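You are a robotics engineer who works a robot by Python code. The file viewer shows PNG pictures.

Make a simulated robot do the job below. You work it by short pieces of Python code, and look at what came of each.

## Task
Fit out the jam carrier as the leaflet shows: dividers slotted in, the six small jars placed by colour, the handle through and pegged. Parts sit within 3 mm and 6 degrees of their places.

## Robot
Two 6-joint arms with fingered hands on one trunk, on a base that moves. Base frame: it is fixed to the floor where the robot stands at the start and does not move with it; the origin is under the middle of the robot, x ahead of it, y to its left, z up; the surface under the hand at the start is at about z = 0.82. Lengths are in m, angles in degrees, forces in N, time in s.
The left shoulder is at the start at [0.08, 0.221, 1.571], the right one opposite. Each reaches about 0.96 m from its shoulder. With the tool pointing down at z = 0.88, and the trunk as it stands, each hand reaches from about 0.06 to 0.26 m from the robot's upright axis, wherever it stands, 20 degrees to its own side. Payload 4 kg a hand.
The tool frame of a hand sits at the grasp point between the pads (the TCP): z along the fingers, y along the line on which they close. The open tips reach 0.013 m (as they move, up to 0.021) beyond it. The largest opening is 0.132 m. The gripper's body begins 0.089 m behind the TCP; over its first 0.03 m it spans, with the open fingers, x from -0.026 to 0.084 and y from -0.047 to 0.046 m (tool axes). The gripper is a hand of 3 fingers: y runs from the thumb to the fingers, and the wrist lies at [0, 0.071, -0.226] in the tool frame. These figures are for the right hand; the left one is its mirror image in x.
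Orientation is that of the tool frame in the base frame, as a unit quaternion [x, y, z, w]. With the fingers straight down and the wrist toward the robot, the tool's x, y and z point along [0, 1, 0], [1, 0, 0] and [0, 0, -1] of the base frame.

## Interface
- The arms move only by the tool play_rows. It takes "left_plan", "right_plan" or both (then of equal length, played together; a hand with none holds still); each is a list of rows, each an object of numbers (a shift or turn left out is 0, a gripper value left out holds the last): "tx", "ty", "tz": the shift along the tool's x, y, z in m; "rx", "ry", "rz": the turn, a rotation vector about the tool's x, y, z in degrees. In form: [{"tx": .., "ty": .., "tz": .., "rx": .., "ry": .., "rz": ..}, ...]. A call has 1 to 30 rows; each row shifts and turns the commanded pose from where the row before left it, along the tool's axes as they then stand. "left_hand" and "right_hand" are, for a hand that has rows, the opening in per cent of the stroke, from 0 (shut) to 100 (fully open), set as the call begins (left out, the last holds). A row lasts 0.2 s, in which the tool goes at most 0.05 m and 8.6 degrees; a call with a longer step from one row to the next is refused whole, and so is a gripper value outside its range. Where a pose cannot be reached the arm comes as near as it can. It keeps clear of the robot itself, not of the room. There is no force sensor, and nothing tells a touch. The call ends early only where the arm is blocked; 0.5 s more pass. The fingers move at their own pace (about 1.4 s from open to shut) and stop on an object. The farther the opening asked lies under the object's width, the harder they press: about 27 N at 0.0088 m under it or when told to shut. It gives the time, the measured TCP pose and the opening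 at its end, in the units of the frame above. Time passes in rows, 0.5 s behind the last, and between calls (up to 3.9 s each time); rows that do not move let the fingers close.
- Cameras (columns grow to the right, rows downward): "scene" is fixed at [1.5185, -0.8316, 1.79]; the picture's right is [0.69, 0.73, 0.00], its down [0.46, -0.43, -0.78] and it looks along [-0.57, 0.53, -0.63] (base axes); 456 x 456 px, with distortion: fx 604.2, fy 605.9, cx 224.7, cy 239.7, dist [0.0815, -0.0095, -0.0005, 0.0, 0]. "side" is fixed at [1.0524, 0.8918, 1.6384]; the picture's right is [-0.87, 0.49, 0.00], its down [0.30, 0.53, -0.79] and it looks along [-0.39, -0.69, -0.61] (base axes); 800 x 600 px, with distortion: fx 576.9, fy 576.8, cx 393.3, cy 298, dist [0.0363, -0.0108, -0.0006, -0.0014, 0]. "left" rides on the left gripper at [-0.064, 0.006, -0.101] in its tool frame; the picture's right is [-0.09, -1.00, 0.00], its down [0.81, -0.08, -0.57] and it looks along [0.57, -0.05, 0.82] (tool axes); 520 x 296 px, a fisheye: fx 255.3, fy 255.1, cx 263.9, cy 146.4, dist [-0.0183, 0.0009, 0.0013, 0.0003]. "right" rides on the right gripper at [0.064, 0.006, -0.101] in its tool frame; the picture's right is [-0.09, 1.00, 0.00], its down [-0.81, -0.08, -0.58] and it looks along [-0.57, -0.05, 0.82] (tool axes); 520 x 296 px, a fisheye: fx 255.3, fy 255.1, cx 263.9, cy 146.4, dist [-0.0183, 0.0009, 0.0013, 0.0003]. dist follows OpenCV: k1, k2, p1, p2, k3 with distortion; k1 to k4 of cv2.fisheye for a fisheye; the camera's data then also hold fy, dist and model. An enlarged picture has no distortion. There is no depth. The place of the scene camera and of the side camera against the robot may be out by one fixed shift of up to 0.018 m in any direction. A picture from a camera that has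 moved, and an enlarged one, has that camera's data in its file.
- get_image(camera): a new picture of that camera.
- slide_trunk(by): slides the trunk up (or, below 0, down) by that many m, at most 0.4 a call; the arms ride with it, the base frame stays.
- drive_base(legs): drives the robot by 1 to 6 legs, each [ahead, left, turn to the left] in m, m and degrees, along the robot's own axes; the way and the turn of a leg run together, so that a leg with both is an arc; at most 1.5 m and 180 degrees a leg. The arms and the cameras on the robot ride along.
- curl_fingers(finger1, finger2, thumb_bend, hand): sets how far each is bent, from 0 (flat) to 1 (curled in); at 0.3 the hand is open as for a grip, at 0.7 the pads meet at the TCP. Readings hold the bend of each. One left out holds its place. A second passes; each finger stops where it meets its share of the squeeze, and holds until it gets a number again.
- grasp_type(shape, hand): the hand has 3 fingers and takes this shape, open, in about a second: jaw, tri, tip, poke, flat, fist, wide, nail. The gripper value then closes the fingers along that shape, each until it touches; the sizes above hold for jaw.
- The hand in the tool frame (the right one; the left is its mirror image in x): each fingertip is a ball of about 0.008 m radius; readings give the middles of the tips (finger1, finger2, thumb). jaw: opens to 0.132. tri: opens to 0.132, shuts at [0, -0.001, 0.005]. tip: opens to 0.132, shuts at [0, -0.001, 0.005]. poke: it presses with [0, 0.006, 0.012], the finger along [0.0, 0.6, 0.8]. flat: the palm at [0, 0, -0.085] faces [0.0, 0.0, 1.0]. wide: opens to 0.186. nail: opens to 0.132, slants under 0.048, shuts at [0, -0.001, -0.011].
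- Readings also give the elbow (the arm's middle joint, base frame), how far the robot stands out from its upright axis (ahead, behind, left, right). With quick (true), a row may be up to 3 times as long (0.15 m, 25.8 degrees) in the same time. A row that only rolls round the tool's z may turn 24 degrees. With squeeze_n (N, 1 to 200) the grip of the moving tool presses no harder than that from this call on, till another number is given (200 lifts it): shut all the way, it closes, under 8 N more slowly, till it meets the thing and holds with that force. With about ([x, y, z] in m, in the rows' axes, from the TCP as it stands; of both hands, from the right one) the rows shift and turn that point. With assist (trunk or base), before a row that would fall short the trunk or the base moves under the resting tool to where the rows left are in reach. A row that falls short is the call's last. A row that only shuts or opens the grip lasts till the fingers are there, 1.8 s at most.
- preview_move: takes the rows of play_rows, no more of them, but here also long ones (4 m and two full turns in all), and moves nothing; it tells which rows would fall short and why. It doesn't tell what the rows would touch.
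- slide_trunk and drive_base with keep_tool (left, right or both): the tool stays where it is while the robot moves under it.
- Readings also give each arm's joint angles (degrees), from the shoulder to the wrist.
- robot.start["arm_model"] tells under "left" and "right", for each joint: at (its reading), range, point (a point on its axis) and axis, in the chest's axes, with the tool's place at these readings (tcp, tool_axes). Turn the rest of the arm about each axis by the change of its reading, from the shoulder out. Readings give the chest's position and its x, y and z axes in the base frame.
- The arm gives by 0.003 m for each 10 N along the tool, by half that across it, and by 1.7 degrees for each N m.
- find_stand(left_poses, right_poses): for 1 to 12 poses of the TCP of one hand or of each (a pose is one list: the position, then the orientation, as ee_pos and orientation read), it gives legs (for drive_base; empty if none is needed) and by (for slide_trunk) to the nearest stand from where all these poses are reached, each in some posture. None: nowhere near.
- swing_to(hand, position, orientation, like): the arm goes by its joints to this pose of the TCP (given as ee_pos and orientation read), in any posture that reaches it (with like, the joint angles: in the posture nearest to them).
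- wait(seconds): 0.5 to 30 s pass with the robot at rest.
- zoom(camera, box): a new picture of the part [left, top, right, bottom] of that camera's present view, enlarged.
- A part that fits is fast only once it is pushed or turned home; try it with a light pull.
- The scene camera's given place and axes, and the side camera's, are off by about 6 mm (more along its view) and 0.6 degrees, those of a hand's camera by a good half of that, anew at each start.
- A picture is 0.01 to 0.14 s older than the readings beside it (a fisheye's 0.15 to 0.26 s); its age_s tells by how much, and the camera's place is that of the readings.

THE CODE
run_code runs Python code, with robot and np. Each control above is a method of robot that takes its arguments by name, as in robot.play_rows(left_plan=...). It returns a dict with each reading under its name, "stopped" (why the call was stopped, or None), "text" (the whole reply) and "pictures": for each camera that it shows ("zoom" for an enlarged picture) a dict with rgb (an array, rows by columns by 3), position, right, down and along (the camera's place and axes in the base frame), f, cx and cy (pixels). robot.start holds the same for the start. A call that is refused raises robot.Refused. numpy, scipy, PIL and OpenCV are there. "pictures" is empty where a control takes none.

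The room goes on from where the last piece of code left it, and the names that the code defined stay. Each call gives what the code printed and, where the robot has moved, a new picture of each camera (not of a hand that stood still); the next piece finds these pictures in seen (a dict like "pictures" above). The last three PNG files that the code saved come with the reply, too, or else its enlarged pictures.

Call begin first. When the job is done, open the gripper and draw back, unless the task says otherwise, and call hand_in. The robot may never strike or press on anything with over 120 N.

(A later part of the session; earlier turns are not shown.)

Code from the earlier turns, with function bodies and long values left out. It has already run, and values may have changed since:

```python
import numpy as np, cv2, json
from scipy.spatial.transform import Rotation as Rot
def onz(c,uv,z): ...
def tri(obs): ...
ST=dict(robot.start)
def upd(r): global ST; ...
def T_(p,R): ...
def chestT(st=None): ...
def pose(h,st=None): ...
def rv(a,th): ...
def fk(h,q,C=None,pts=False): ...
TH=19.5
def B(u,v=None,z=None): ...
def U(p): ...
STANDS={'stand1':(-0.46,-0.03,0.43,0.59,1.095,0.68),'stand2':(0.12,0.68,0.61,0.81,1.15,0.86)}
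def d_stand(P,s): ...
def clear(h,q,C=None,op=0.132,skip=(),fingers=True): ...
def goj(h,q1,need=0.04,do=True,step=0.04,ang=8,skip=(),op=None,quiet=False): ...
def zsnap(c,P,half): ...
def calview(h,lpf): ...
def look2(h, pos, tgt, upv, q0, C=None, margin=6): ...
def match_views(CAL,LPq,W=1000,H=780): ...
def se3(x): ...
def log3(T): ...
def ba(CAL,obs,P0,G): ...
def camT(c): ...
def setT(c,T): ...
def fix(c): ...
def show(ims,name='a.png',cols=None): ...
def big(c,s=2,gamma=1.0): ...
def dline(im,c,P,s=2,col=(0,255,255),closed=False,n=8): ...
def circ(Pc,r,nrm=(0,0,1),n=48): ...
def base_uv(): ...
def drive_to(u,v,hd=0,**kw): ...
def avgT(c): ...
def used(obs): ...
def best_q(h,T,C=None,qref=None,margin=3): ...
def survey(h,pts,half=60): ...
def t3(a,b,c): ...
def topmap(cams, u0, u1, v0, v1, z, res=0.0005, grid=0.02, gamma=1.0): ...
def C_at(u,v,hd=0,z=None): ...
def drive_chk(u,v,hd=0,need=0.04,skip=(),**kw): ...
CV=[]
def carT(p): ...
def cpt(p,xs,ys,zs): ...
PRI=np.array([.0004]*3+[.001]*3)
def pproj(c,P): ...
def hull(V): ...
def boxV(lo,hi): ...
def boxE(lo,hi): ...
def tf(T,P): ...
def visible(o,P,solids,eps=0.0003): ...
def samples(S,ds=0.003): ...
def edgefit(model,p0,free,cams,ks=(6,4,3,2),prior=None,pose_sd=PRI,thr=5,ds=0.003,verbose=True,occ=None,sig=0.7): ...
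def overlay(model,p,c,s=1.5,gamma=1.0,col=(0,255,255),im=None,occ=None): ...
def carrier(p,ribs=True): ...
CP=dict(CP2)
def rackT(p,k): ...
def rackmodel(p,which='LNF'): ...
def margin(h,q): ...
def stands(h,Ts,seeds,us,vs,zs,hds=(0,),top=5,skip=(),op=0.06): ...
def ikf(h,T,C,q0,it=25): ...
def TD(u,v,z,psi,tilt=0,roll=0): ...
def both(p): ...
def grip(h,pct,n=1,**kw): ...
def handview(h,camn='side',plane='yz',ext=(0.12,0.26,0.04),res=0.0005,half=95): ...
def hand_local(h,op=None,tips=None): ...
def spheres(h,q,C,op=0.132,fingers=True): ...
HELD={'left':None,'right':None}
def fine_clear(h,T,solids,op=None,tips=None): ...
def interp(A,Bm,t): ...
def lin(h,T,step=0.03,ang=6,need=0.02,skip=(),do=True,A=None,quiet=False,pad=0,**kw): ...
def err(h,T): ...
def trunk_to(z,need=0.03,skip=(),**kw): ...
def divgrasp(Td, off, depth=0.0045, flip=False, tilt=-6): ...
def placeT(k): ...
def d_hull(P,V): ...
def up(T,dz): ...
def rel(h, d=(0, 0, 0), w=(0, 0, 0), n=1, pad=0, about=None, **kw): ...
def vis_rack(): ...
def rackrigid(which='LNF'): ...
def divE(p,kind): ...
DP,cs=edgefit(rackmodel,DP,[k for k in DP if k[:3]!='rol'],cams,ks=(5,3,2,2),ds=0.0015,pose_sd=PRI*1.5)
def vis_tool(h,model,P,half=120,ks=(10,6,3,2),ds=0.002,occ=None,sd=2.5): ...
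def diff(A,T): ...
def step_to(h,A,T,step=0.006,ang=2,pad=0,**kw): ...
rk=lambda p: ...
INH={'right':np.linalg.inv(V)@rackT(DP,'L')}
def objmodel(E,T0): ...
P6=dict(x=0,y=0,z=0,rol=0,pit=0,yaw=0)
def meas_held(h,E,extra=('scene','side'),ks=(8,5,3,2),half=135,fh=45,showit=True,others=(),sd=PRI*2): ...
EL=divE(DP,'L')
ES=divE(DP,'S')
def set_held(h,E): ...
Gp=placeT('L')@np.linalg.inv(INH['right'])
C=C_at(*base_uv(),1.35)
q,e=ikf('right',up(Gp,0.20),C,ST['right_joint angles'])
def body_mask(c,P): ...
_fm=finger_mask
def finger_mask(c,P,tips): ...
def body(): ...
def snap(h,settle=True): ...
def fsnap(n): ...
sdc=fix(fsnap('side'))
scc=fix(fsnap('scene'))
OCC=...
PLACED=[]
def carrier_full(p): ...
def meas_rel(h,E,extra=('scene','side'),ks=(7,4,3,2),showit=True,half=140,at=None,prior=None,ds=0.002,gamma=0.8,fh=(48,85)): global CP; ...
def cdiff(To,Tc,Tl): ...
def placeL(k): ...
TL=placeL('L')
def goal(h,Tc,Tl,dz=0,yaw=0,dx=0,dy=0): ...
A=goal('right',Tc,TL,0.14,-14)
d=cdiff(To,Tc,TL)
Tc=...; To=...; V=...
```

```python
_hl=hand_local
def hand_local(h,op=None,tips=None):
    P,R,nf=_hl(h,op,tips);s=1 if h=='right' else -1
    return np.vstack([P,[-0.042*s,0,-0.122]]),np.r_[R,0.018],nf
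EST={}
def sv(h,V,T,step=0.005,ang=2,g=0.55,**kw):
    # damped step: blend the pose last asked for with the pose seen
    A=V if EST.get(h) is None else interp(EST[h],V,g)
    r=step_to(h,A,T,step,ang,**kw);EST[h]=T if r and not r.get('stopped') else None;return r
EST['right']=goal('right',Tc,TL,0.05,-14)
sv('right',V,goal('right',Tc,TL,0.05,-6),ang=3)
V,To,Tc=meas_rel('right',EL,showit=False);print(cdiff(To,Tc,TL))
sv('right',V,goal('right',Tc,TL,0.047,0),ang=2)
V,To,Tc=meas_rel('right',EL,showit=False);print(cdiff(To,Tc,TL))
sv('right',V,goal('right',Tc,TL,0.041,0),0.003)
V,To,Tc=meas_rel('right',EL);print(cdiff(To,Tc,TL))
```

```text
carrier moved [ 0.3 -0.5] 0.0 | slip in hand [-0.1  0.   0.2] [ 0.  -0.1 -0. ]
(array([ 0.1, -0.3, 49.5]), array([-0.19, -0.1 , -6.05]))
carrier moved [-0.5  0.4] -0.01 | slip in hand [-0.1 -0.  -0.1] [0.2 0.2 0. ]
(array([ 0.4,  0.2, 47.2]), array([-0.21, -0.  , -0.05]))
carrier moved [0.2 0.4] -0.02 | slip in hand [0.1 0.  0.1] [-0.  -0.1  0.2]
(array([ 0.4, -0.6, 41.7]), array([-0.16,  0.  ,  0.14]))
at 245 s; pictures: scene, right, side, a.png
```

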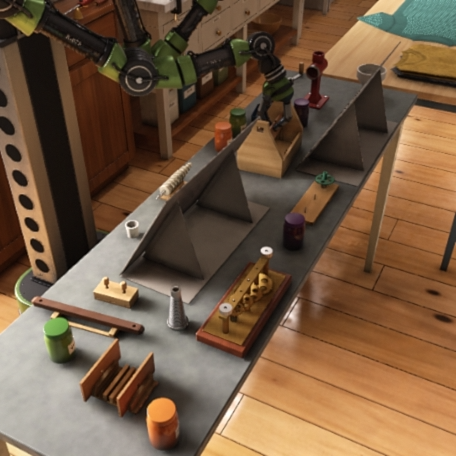

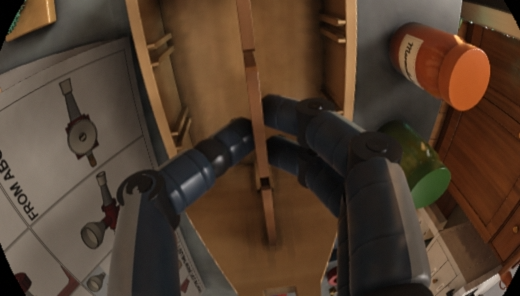

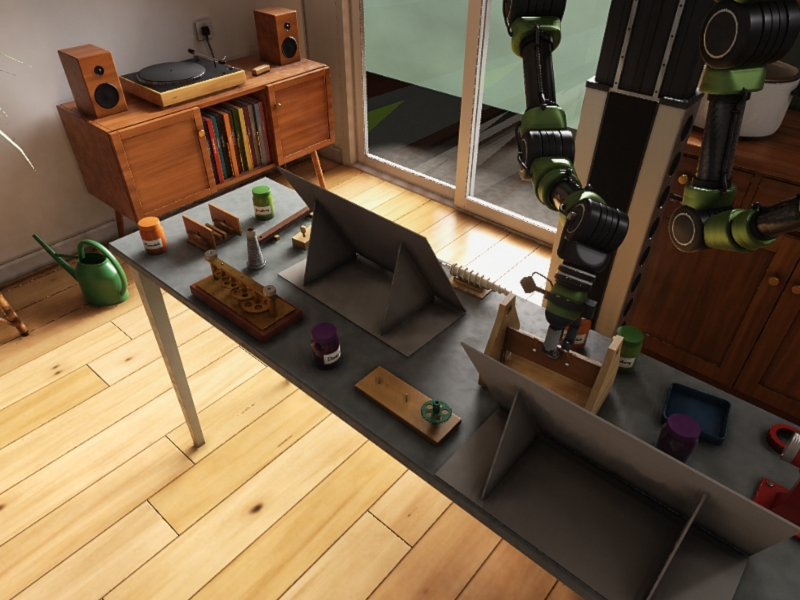

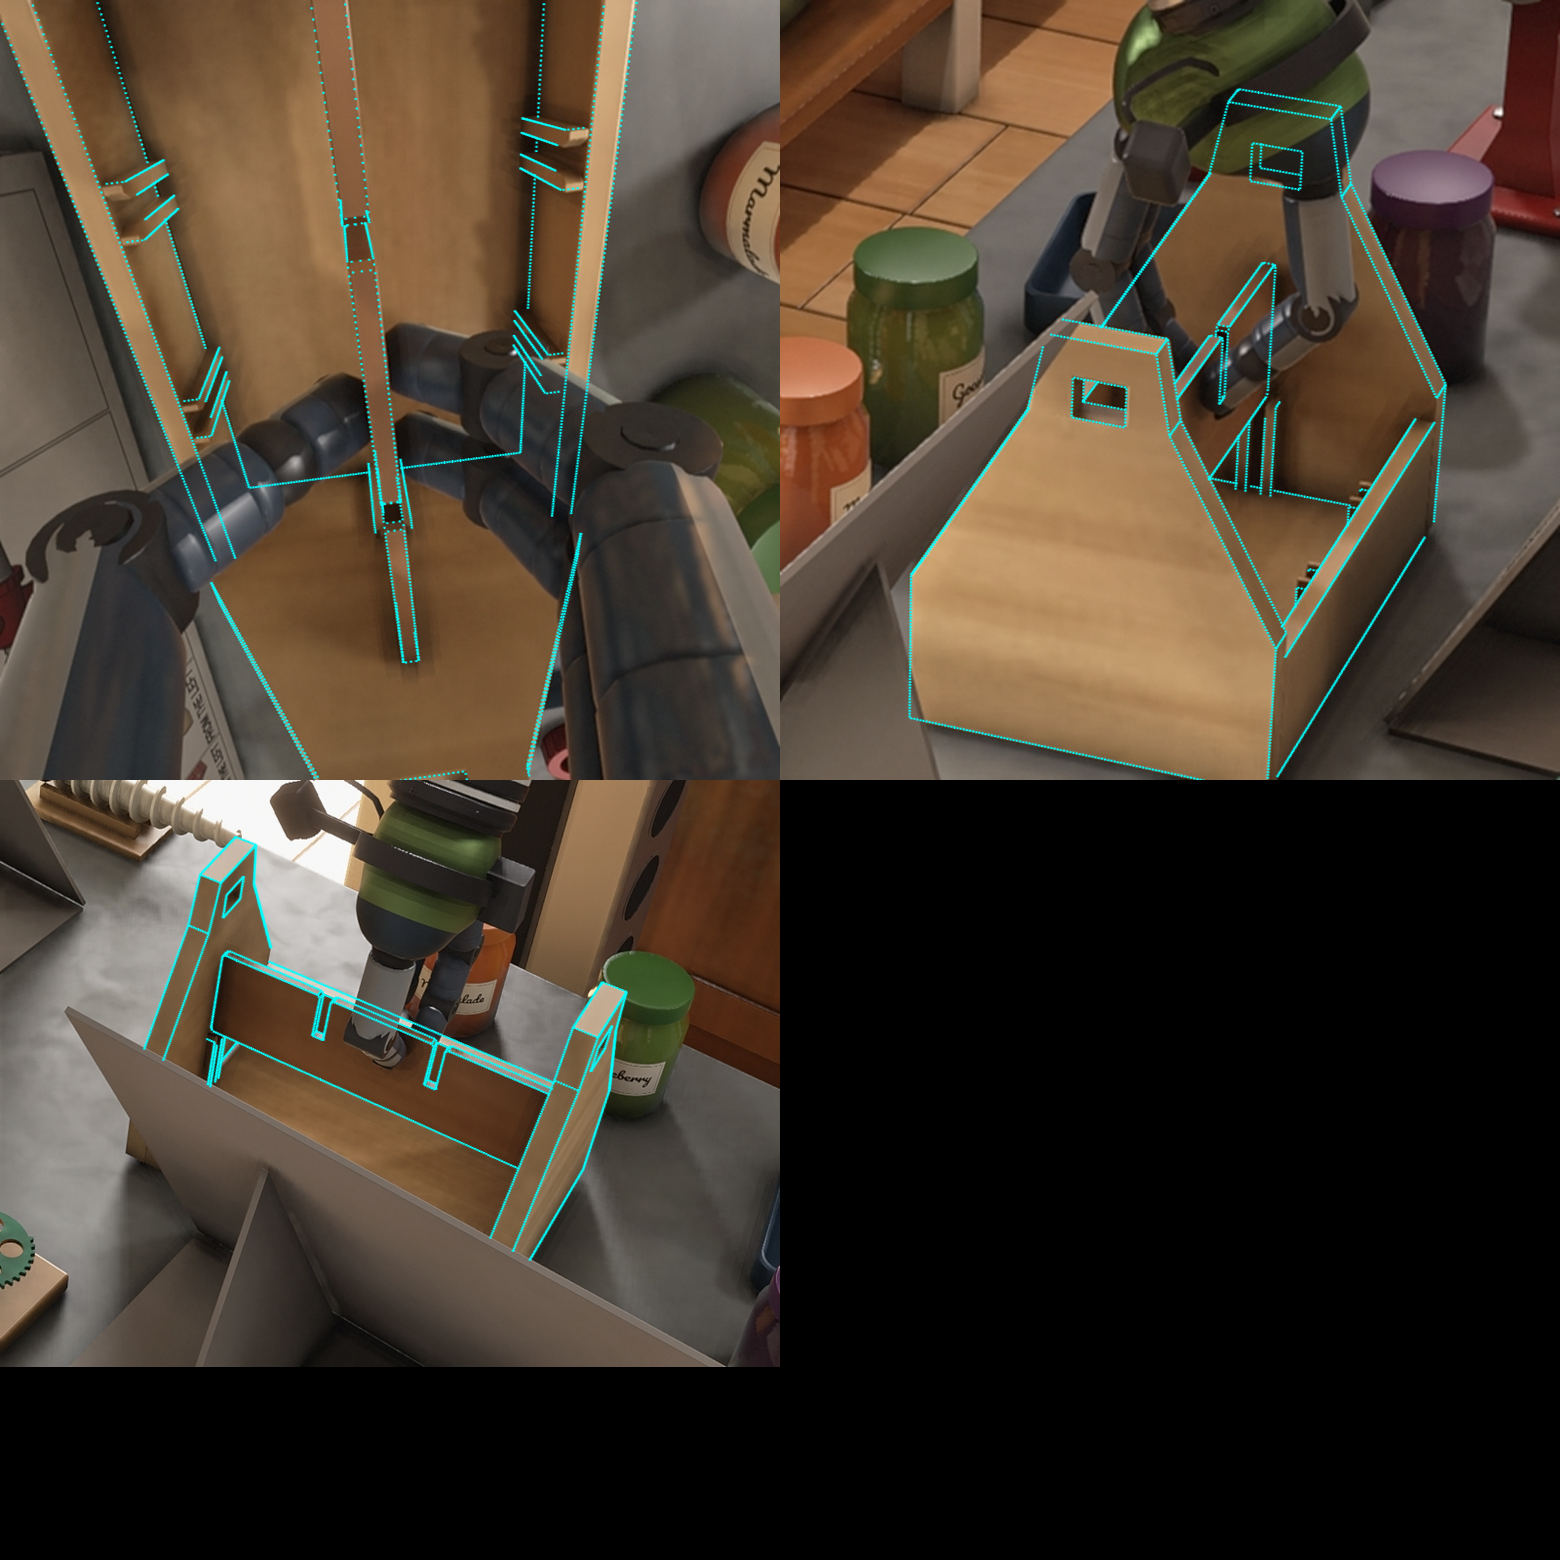

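```python
def insert(h,E,Tl,levels,V,Tc,tol=1.6):
    for dz in levels:
        before=INH[h].copy();sv(h,V,goal(h,Tc,Tl,dz),0.0025)
        V,To,Tc=meas_rel(h,E,showit=False);d=cdiff(To,Tc,Tl);print(dz,d);s=log3(np.linalg.inv(before)@INH[h])
        if d[0][2]-dz*1e3>2.5 or np.abs(s[:3]).max()>0.0015 or np.abs(d[1]).max()>tol: print('stop: check');break
    m,p,cs=meas_rel.last;show([overlay(m,p,c_,780/c_['rgb'].shape[1],0.8,occ=OCC) for c_ in cs],cols=2)
    return V,To,Tc
V,To,Tc=insert('right',EL,TL,(0.034,0.026,0.014,0.004,0.0005),V,Tc)
```

```text
carrier moved [ 0.4 -1.1] 0.03 | slip in hand [-0.2 -0.   0.1] [ 0.   0.1 -0.1]
0.034 (array([ 0.1,  0.3, 33.5]), array([ 0.2 , -0.12,  0.03]))
carrier moved [-0.5  0.3] -0.0 | slip in hand [ 0.  -0.  -0.1] [ 0.3 -0.   0.1]
0.026 (array([ 0.5, -0.1, 26.5]), array([0.25, 0.13, 0.14]))
carrier moved [0.2 0.4] -0.02 | slip in hand [ 0.1  0.2 -0. ] [-0.6 -0.1 -0.2]
0.014 (array([ 0.1, -0.6, 13.2]), array([-0.14, -0.49,  0.  ]))
carrier moved [-0.3  0. ] 0.02 | slip in hand [ 0.   0.1 -0.1] [-0.5  0.1 -0. ]
0.004 (array([-0.4,  0.5,  4.3]), array([ 0.02, -0.16, -0.05]))
carrier moved [ 0.6 -0.5] 0.0 | slip in hand [-0.1  0.   0.2] [-0.1  0.2  0.1]
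0.0005 (array([-0.3,  0.2,  0.2]), array([-0.09, -0.32,  0.07]))
at 254 s; pictures: scene, right, side, a.png
```

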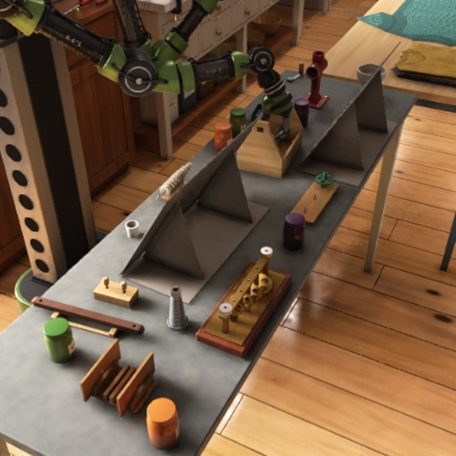

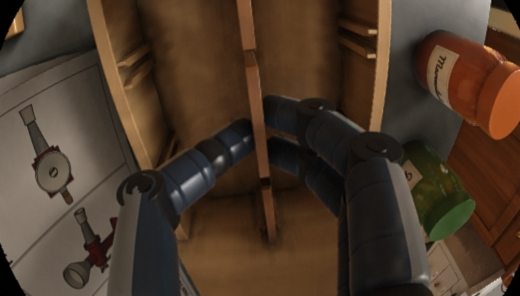

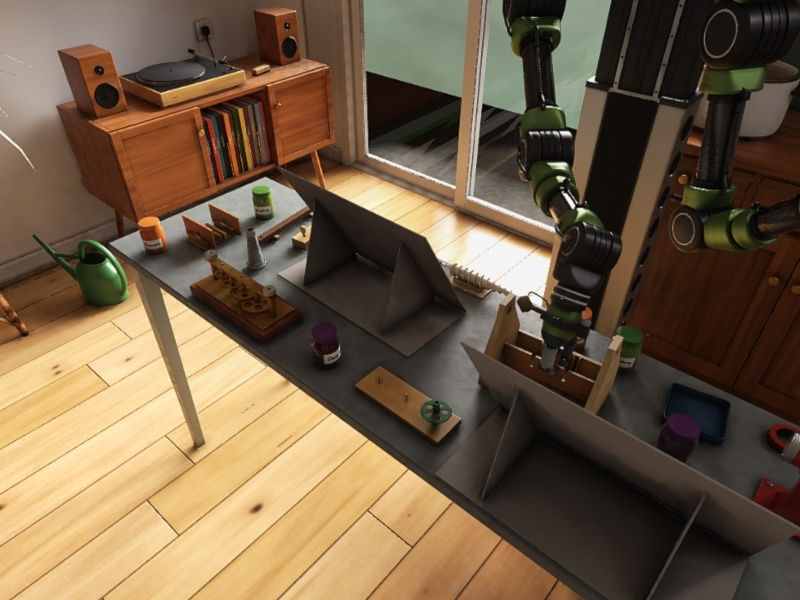

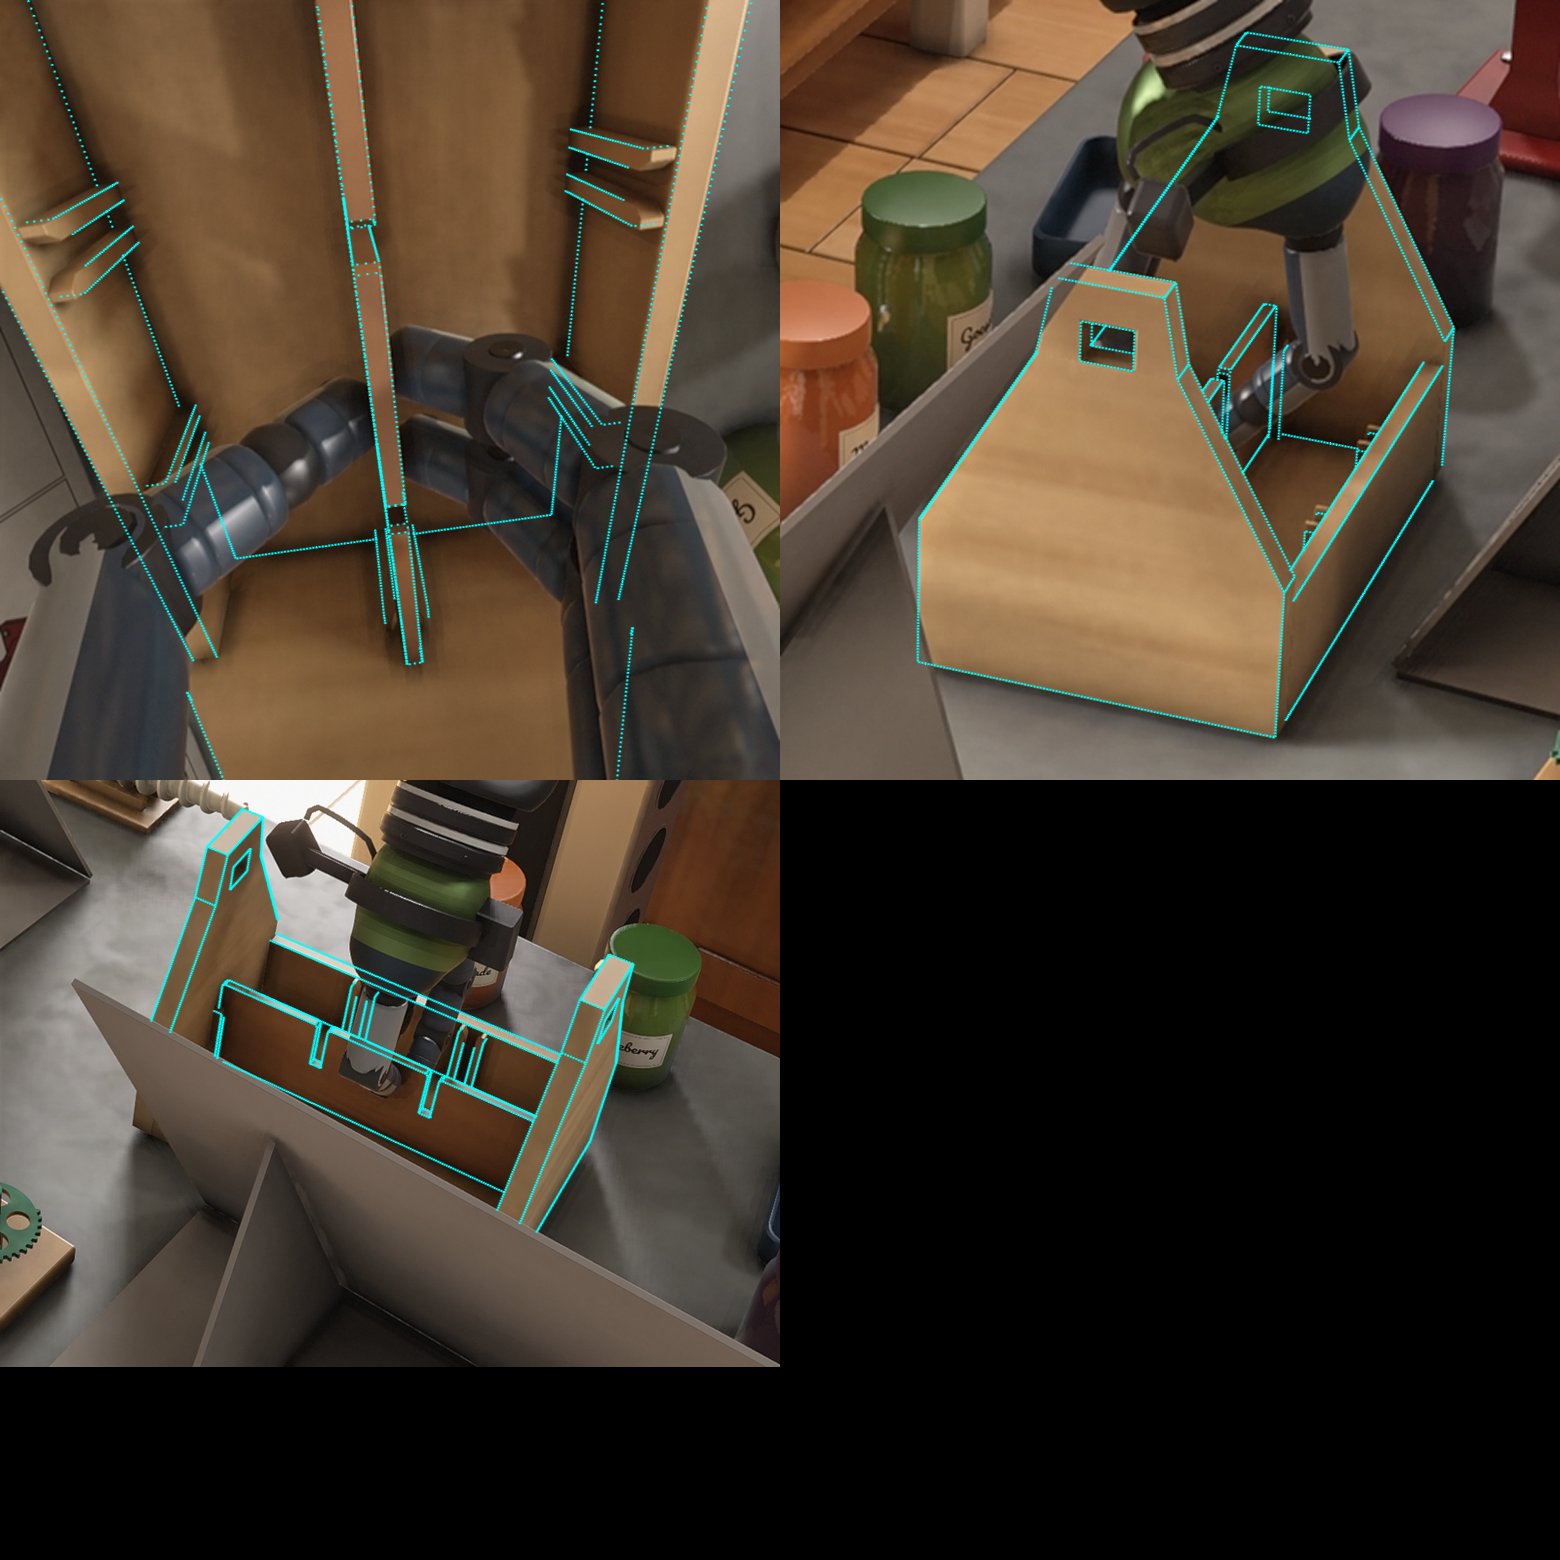

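```python
rel('right',(0,0,-0.0007));grip('right',13);upd(robot.wait(seconds=0.5));print(ST['right_fingertips'])
HELD['right']=None;EST['right']=None
rel('right',(0,0,0.025),n=5);rel('right',(0,0,0.145),n=6)
def check_placed(items,cams_=('right','scene','side'),showit=True,gamma=0.8,free=P6,half=110):
    global CP
    at=tf(carT(CP),[0,0,0.07]);cams=[fix(zsnap(snap(n,i==0),at,{'scene':48,'side':85}.get(n,half))) for i,n in enumerate(cams_)]
    Ti=np.linalg.inv(carT(CP));S0,so0=carrier_full(CP);S0=tf(Ti,np.array(S0));so0=[tf(Ti,V) for V in so0]
    def m(p):
        T=carT(dict(CP,cu=p['cu'],cv=p['cv'],yaw=p['yawc']));S=[S0];so=list(so0)
        for i,(E,Tl) in enumerate(items):
            g=lambda k:p.get(k+str(i),0);N=Tl.copy();N[:3,3]+=[g('x'),g('y'),g('z')];N[:3,:3]=Rot.from_rotvec(np.radians([g('rol'),g('pit'),g('yaw')])).as_matrix()@N[:3,:3]
            S.append(tf(N,E[0]));so+=[tf(N,V) for V in E[1]]
        return tf(T,np.vstack(S)),[tf(T,V) for V in so]
    p0=dict(cu=CP['cu'],cv=CP['cv'],yawc=CP['yaw']);p0.update({k+str(i):0 for i in range(len(items)) for k in free})
    p,cs=edgefit(m,p0,list(p0),cams,ks=(6,4,3,2),ds=0.002,pose_sd=PRI*2,occ=OCC,verbose=False,prior=dict(cu=.002,cv=.002,yawc=1))
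    print('carrier',round(p['cu'],4),round(p['cv'],4),round(p['yawc'],2));CP=dict(CP,cu=p['cu'],cv=p['cv'],yaw=p['yawc'])
    for i in range(len(items)): print(' item',i,{k:round(float(p[k+str(i)]*(1e3 if k in'xyz' else 1)),1) for k in free})
    if showit: show([overlay(m,p,c_,780/c_['rgb'].shape[1],gamma,occ=OCC) for c_ in cs],cols=2)
    return p
p=check_placed([(EL,TL)])
```

```text
[[0.0119, 0.0169, 0.0067], [-0.0118, 0.0167, 0.0047], [0.0001, -0.0177, 0.0044]]
carrier 0.531 0.2086 5.07
 item 0 {'x': -0.3, 'y': 0.0, 'z': -0.0, 'rol': -0.1, 'pit': -0.3, 'yaw': 0.0}
at 260 s; pictures: scene, right, side, a.png
```

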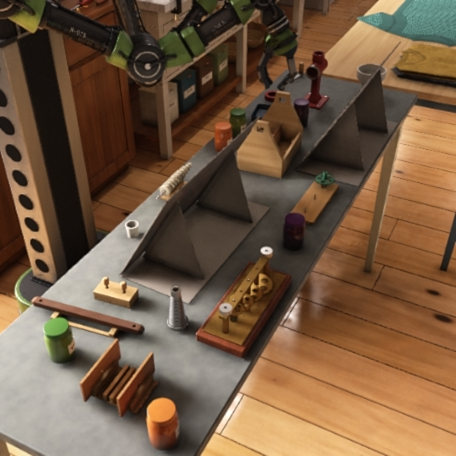

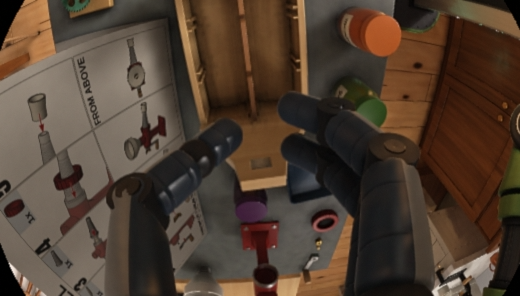

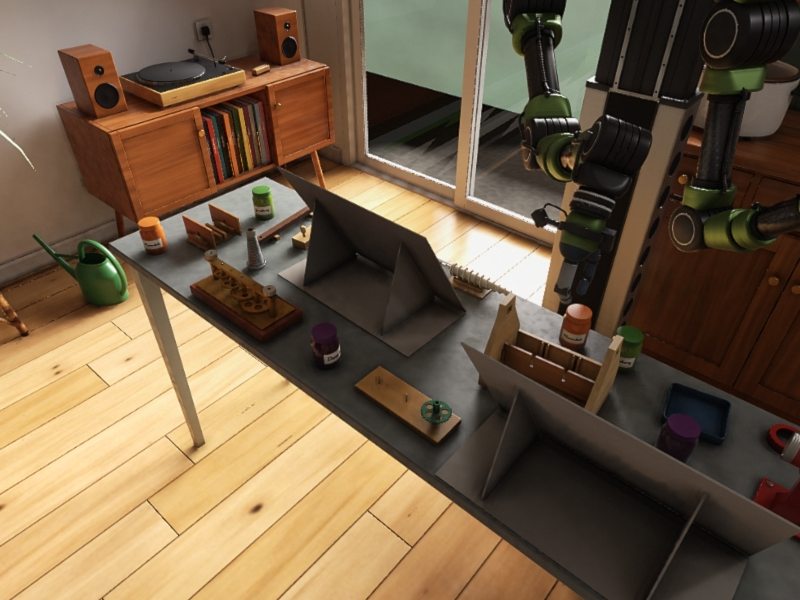

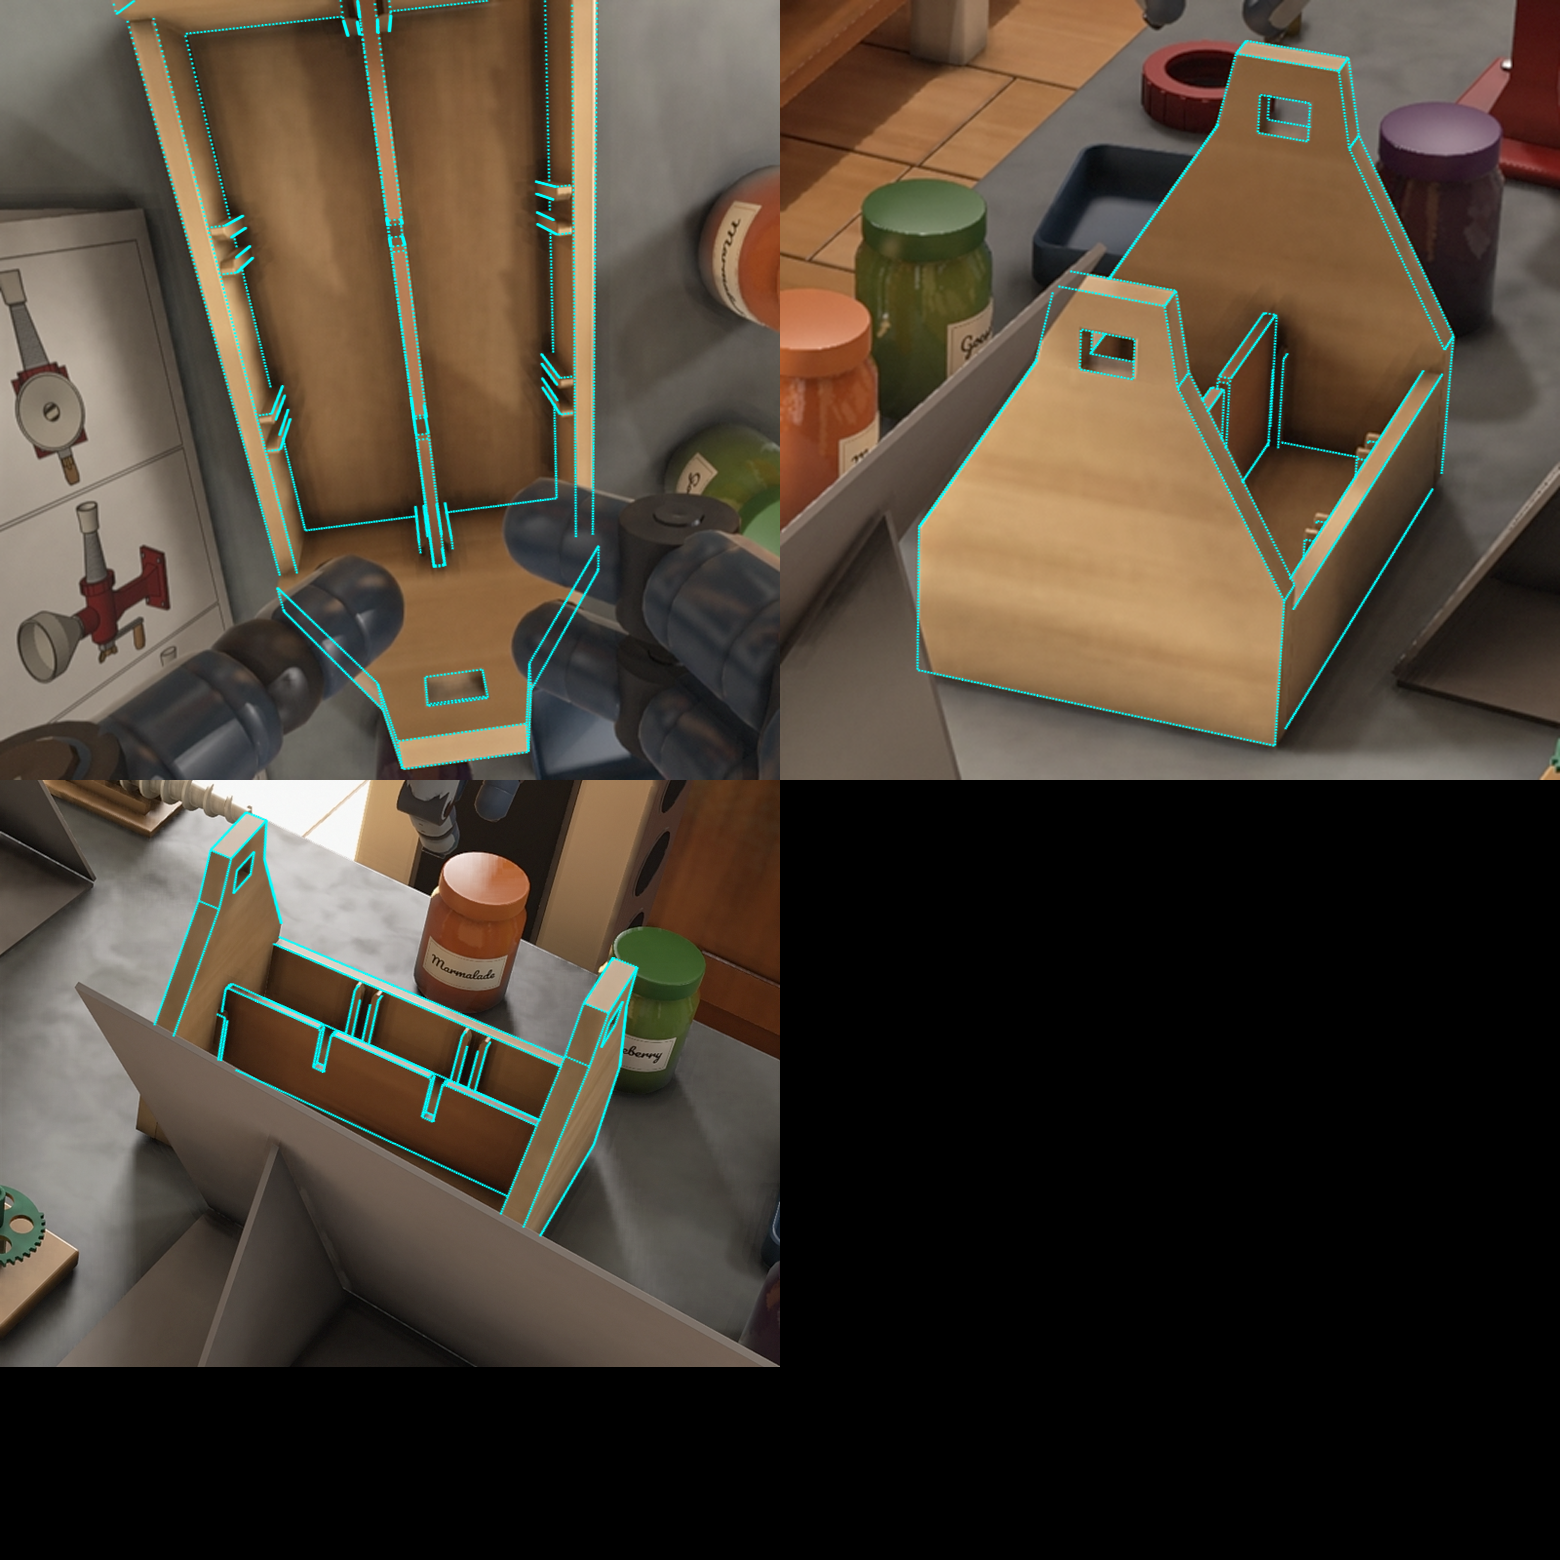

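```python
PLACED=[(EL,TL)]
sol=carrier_full(CP)[1]
def psi_of(T): y=U(T[:3,1]);return np.degrees(np.arctan2(y[1],y[0]))
for k in(1,-1):
    for flip in(False,True):
        G_=divgrasp(carT(CP)@placeL(k),0.030,0.005,flip);print(k,flip,round(psi_of(G_)),U(G_[:3,3]),[fine_clear('right',G_,sol,op) for op in(0.0,0.016)])
G1=divgrasp(carT(CP)@placeL(1),0.030,0.005,False)
o=stands('right',[up(G1,0.16),G1],[(0,30,0,70,0,-70,-120)],(-0.06,-0.12,-0.18),(0.3,0.45,0.6,0.7,0.8),(1.3,1.4,1.5),top=8)
G2=divgrasp(carT(CP)@placeL(-1),0.030,0.005,True)
o=stands('right',[up(G2,0.16),G2],[(0,30,0,70,0,-70,120)],(-0.06,-0.12,-0.18),(-0.1,0,0.1,0.2),(1.3,1.4,1.5),top=8)
```

```text
1 False 95 [0.4984 0.2373 0.881 ] [(0.007, 27, [-0.012, 0.03, -0.014]), (0.007, 27, [-0.012, 0.035, -0.015])]
1 True -85 [0.5581 0.2426 0.881 ] [(0.0017, 15, [0.0, -0.019, -0.114]), (-0.0015, 12, [0.0, -0.047, -0.042])]
-1 False 95 [0.5039 0.1745 0.881 ] [(0.0017, 2, [0.0, -0.019, -0.114]), (-0.0015, 0, [0.0, -0.047, -0.042])]
-1 True -85 [0.5637 0.1798 0.881 ] [(0.007, 25, [-0.012, 0.03, -0.014]), (0.007, 25, [-0.012, 0.035, -0.015])]
m28 -0.06 0.8 0 1.5 [[32, 31, 0, 78, -27, -87, -131], [32, 32, 0, 50, -30, -63, -117]]
m24 -0.12 0.7 0 1.5 [[20, 33, 0, 75, -30, -91, -120], [20, 34, 0, 45, -33, -67, -105]]
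m20 -0.12 0.8 0 1.4 [[29, 44, 0, 71, -28, -95, -131], [29, 40, 0, 52, -29, -74, -120]]
m20 -0.06 0.7 0 1.5 [[22, 24, 0, 89, -30, -95, -125], [22, 22, 0, 65, -31, -73, -112]]
m18 -0.18 0.8 0 1.3 [[26, 60, 0, 57, -29, -97, -130], [26, 53, 0, 44, -29, -80, -121]]
m18 -0.18 0.7 0 1.4 [[18, 47, 0, 66, -31, -97, -122], [18, 44, 0, 45, -32, -76, -109]]
m16 -0.12 0.6 0 1.5 [[10, 28, 0, 82, -33, -99, -114], [10, 28, 0, 56, -34, -76, -99]]
m16 -0.06 0.8 0 1.4 [[32, 36, 0, 86, -27, -99, -137], [32, 29, 0, 70, -27, -79, -126]]
m16 -0.06 0.2 0 1.5 [[-16, 33, 0, 75, 34, -99, 109], [-16, 34, 0, 45, 35, -75, 93]]
m14 -0.06 0 0 1.3 [[-33, 58, 0, 61, 30, -101, 129], [-33, 50, 0, 50, 30, -84, 119]]
m14 -0.06 0 0 1.4 [[-33, 52, 0, 57, 30, -91, 123], [-33, 54, 0, 26, 33, -66, 108]]
m13 -0.06 0.1 0 1.4 [[-25, 43, 0, 74, 33, -102, 121], [-25, 38, 0, 55, 32, -82, 108]]
m11 -0.18 0.2 0 1.3 [[-13, 66, 0, 46, 35, -104, 109], [-13, 61, 0, 28, 34, -85, 96]]
m11 -0.12 0.2 0 1.4 [[-14, 47, 0, 66, 35, -104, 111], [-14, 44, 0, 44, 34, -84, 97]]
m11 -0.12 0.1 0 1.3 [[-23, 60, 0, 59, 33, -104, 120], [-23, 52, 0, 47, 32, -88, 109]]
m5 -0.06 0.1 0 1.5 [[-25, 39, 0, 64, 32, -90, 114], [-25, 49, 0, 17, 38, -60, 92]]
at 260 s; pictures: none, as the robot has not moved
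```

```python
def drive_to(u,v,hd=0,**kw):
    x,y,h0=ST['robot x, y, heading'];d=B(u,v,0)-[x,y,0];d=rv([0,0,1],np.radians(-h0))@d;dh=hd+TH-h0;n=int(np.ceil(np.linalg.norm(d)/1.2+1e-9))
    if abs(dh)<3: legs=[[float(d[0]/n),float(d[1]/n),0.] for i in range(n)];legs[-1][2]=float(dh)
    else:
        a=np.radians(dh);d2=rv([0,0,1],-a/2)@d*(a/2)/np.sin(a/2);legs=[[float(d2[0]/n),float(d2[1]/n),float(dh/n)]]*n
    r=upd(robot.drive_base(legs=legs,**kw))
    if r.get('stopped'): print(r['text'])
    print('base',base_uv());return r
def goto_stand(u,v,hd=0,tol=0.02):
    r=drive_chk(u,v,hd)
    if r is None or r.get('stopped'): return False
    b=base_uv()
    if np.hypot(b[0]-u,b[1]-v)>tol or abs(b[2]-hd)>2: r=drive_chk(u,v,hd)
    return r is not None
def hover(h,T,ztr,seed,need=0.015,via=None,skip=()):
    # with the trunk up, take the posture that gives pose T once the trunk is down at ztr; then lower the trunk
    q,e=ikf(h,T,C_at(*base_uv(),ztr),seed);print('hover q',np.round(q),round(e,4))
    if e>2e-3: return False
    if via is not None and not goj(h,via,quiet=True): return False
    return bool(goj(h,q,quiet=True)) and bool(trunk_to(ztr,need,skip))
def approach_div(k,others,off,dep=0.005):
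    rk=lambda p:rackmodel(DP,others)
    G=divgrasp(rackT(DP,k),off,dep)
    if not lin('right',up(G,0.035),skip=('partsR',),quiet=True): return None
    EST['right']=None
    for dz in(0.02,0.01,0.0):
        V,cz=vis_tool('right',rk,G[:3,3]);d=diff(V,G);print(d)
        if dz==0 and abs(d[0][0])>1.6: sv('right',V,up(G,0.01));V,cz=vis_tool('right',rk,G[:3,3]);print(diff(V,G))
        sv('right',V,up(G,dz),0.004)
    V,cz=vis_tool('right',rk,G[:3,3]);print(diff(V,G));EST['right']=None
    show([overlay(rk,{},cz),big(zsnap(fsnap('scene'),G[:3,3],40),1.7)]);return V
trunk_to(1.58)
G=divgrasp(rackT(DP,'N'),0.030,0.005)
if goto_stand(-0.09,-0.88) and hover('right',up(G,0.14),1.30,(-36,60,0,45,-19,-75,-146)):
    grip('right',10);upd(robot.wait(seconds=0.6));print(ST['right_fingertips'])
    V=approach_div('N','NF',0.030)
```

```text
trunk 1.5763 clear 0.072
drive clear (np.float64(0.18141853825371976), 'stand1', np.int64(43), 'right', np.float64(0.28205128205128205))
base [-0.0884 -0.8804  0.    ]
hover q [ -33.   56.    0.   62.  -17.  -88. -152.] 0.0
trunk 1.3039 clear 0.082
[[0.012, 0.0146, 0.0055], [-0.0127, 0.0147, 0.0054], [0.0002, -0.0155, 0.0054]]
(array([ 1.3, -0.3, 35.1]), array([ 0.35,  0.02, -0.02]))
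(array([-0.7,  1.1, 20. ]), array([-0.15, -0.07,  0.02]))
(array([-1.5,  0.9, 10.4]), array([-0.15,  0.02, -0.08]))
(array([ 0. ,  0.7, -0.5]), array([ 0.18,  0.3 , -0.15]))
at 283 s; pictures: scene, right, left, side, a.png
```

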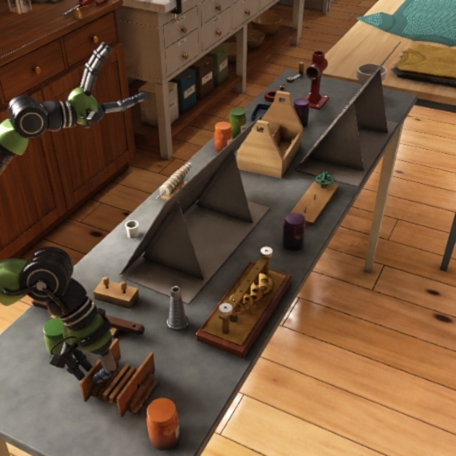

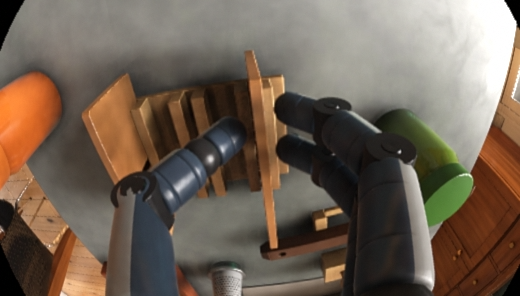

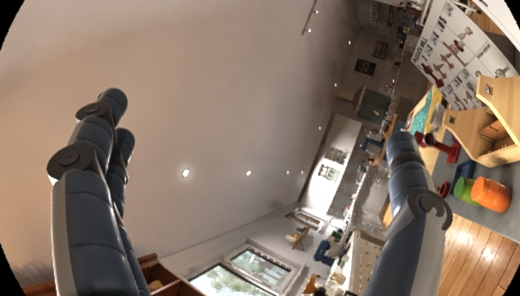

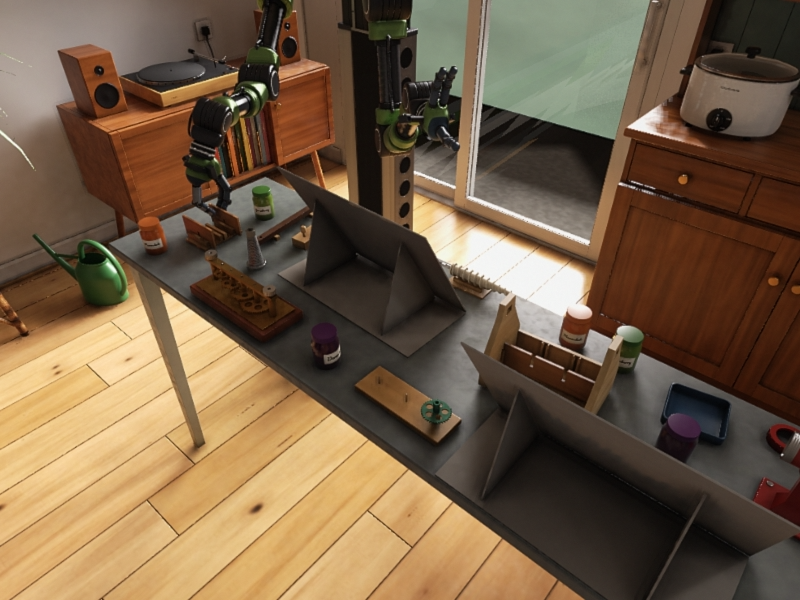

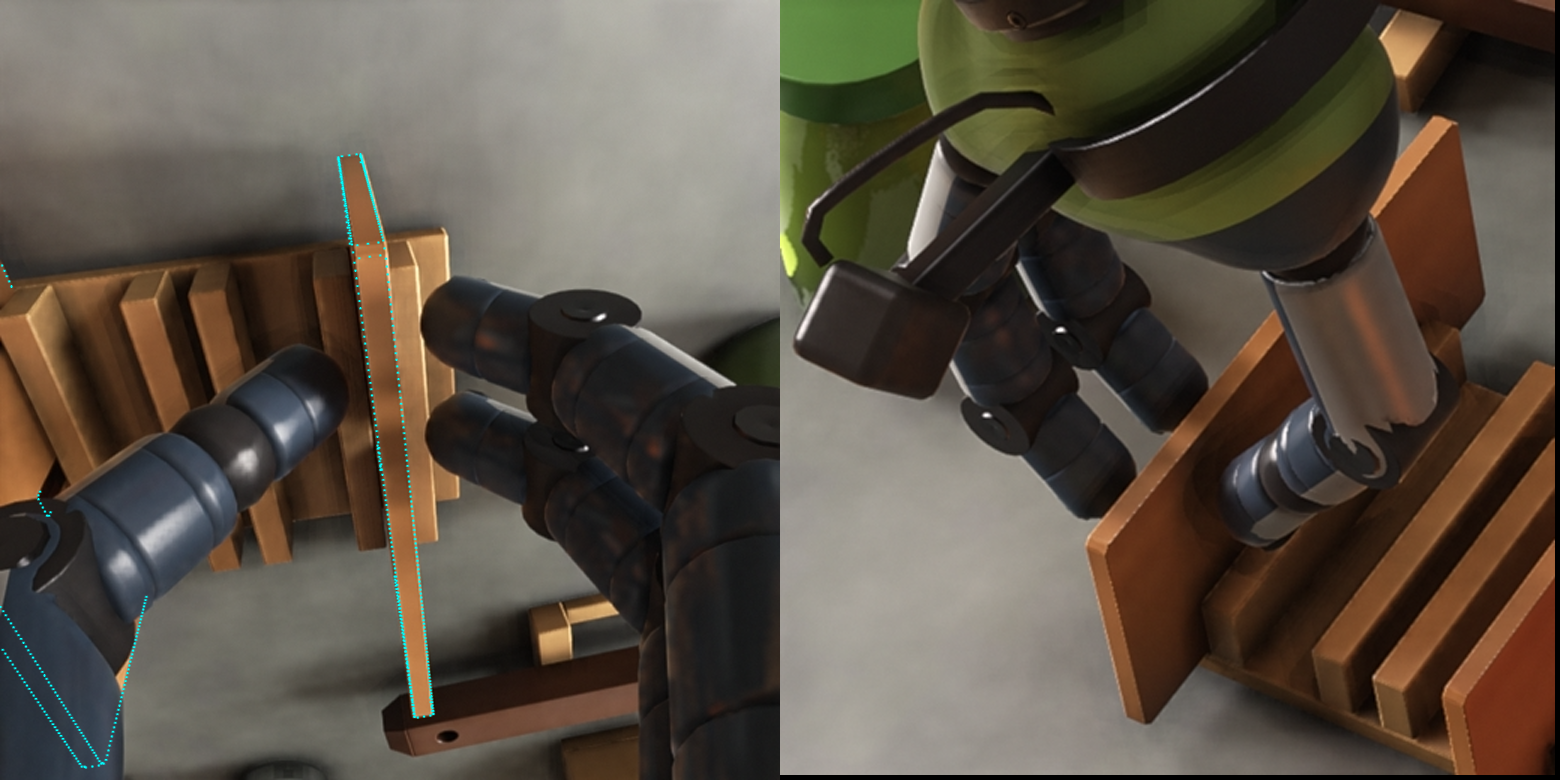

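```python
def take_div(k,V):
    grip('right',0,squeeze_n=18);upd(robot.wait(seconds=0.8));print(ST['right_fingertips'],ST['right_opening'])
    INH['right']=np.linalg.inv(V)@rackT(DP,k)
    rel('right',(0,0,0.03),n=8);rel('right',(0,0,0.05),n=3)
    meas_held('right',ES,fh=38);set_held('right',ES)
take_div('N',V)
```

```text
[[0.0122, 0.0085, 0.0048], [-0.0117, 0.0093, 0.0053], [0.0003, -0.0064, 0.0038]] 0.0001
pts [328, 255, 371] med px 0.26 {'x': (-0.0011, 0.0007), 'y': (0.0011, 0.0007), 'z': (0.0024, 0.0008), 'rol': (-0.8444, 0.0753), 'pit': (0.7843, 0.0785), 'yaw': (0.3879, 0.0583)}
in hand [-28.6   2.6  -8.3] [[-1.0, 0.01, 0.018], [0.012, 0.991, 0.13], [-0.017, 0.13, -0.991]]
at 289 s; pictures: scene, right, side, a.png
```

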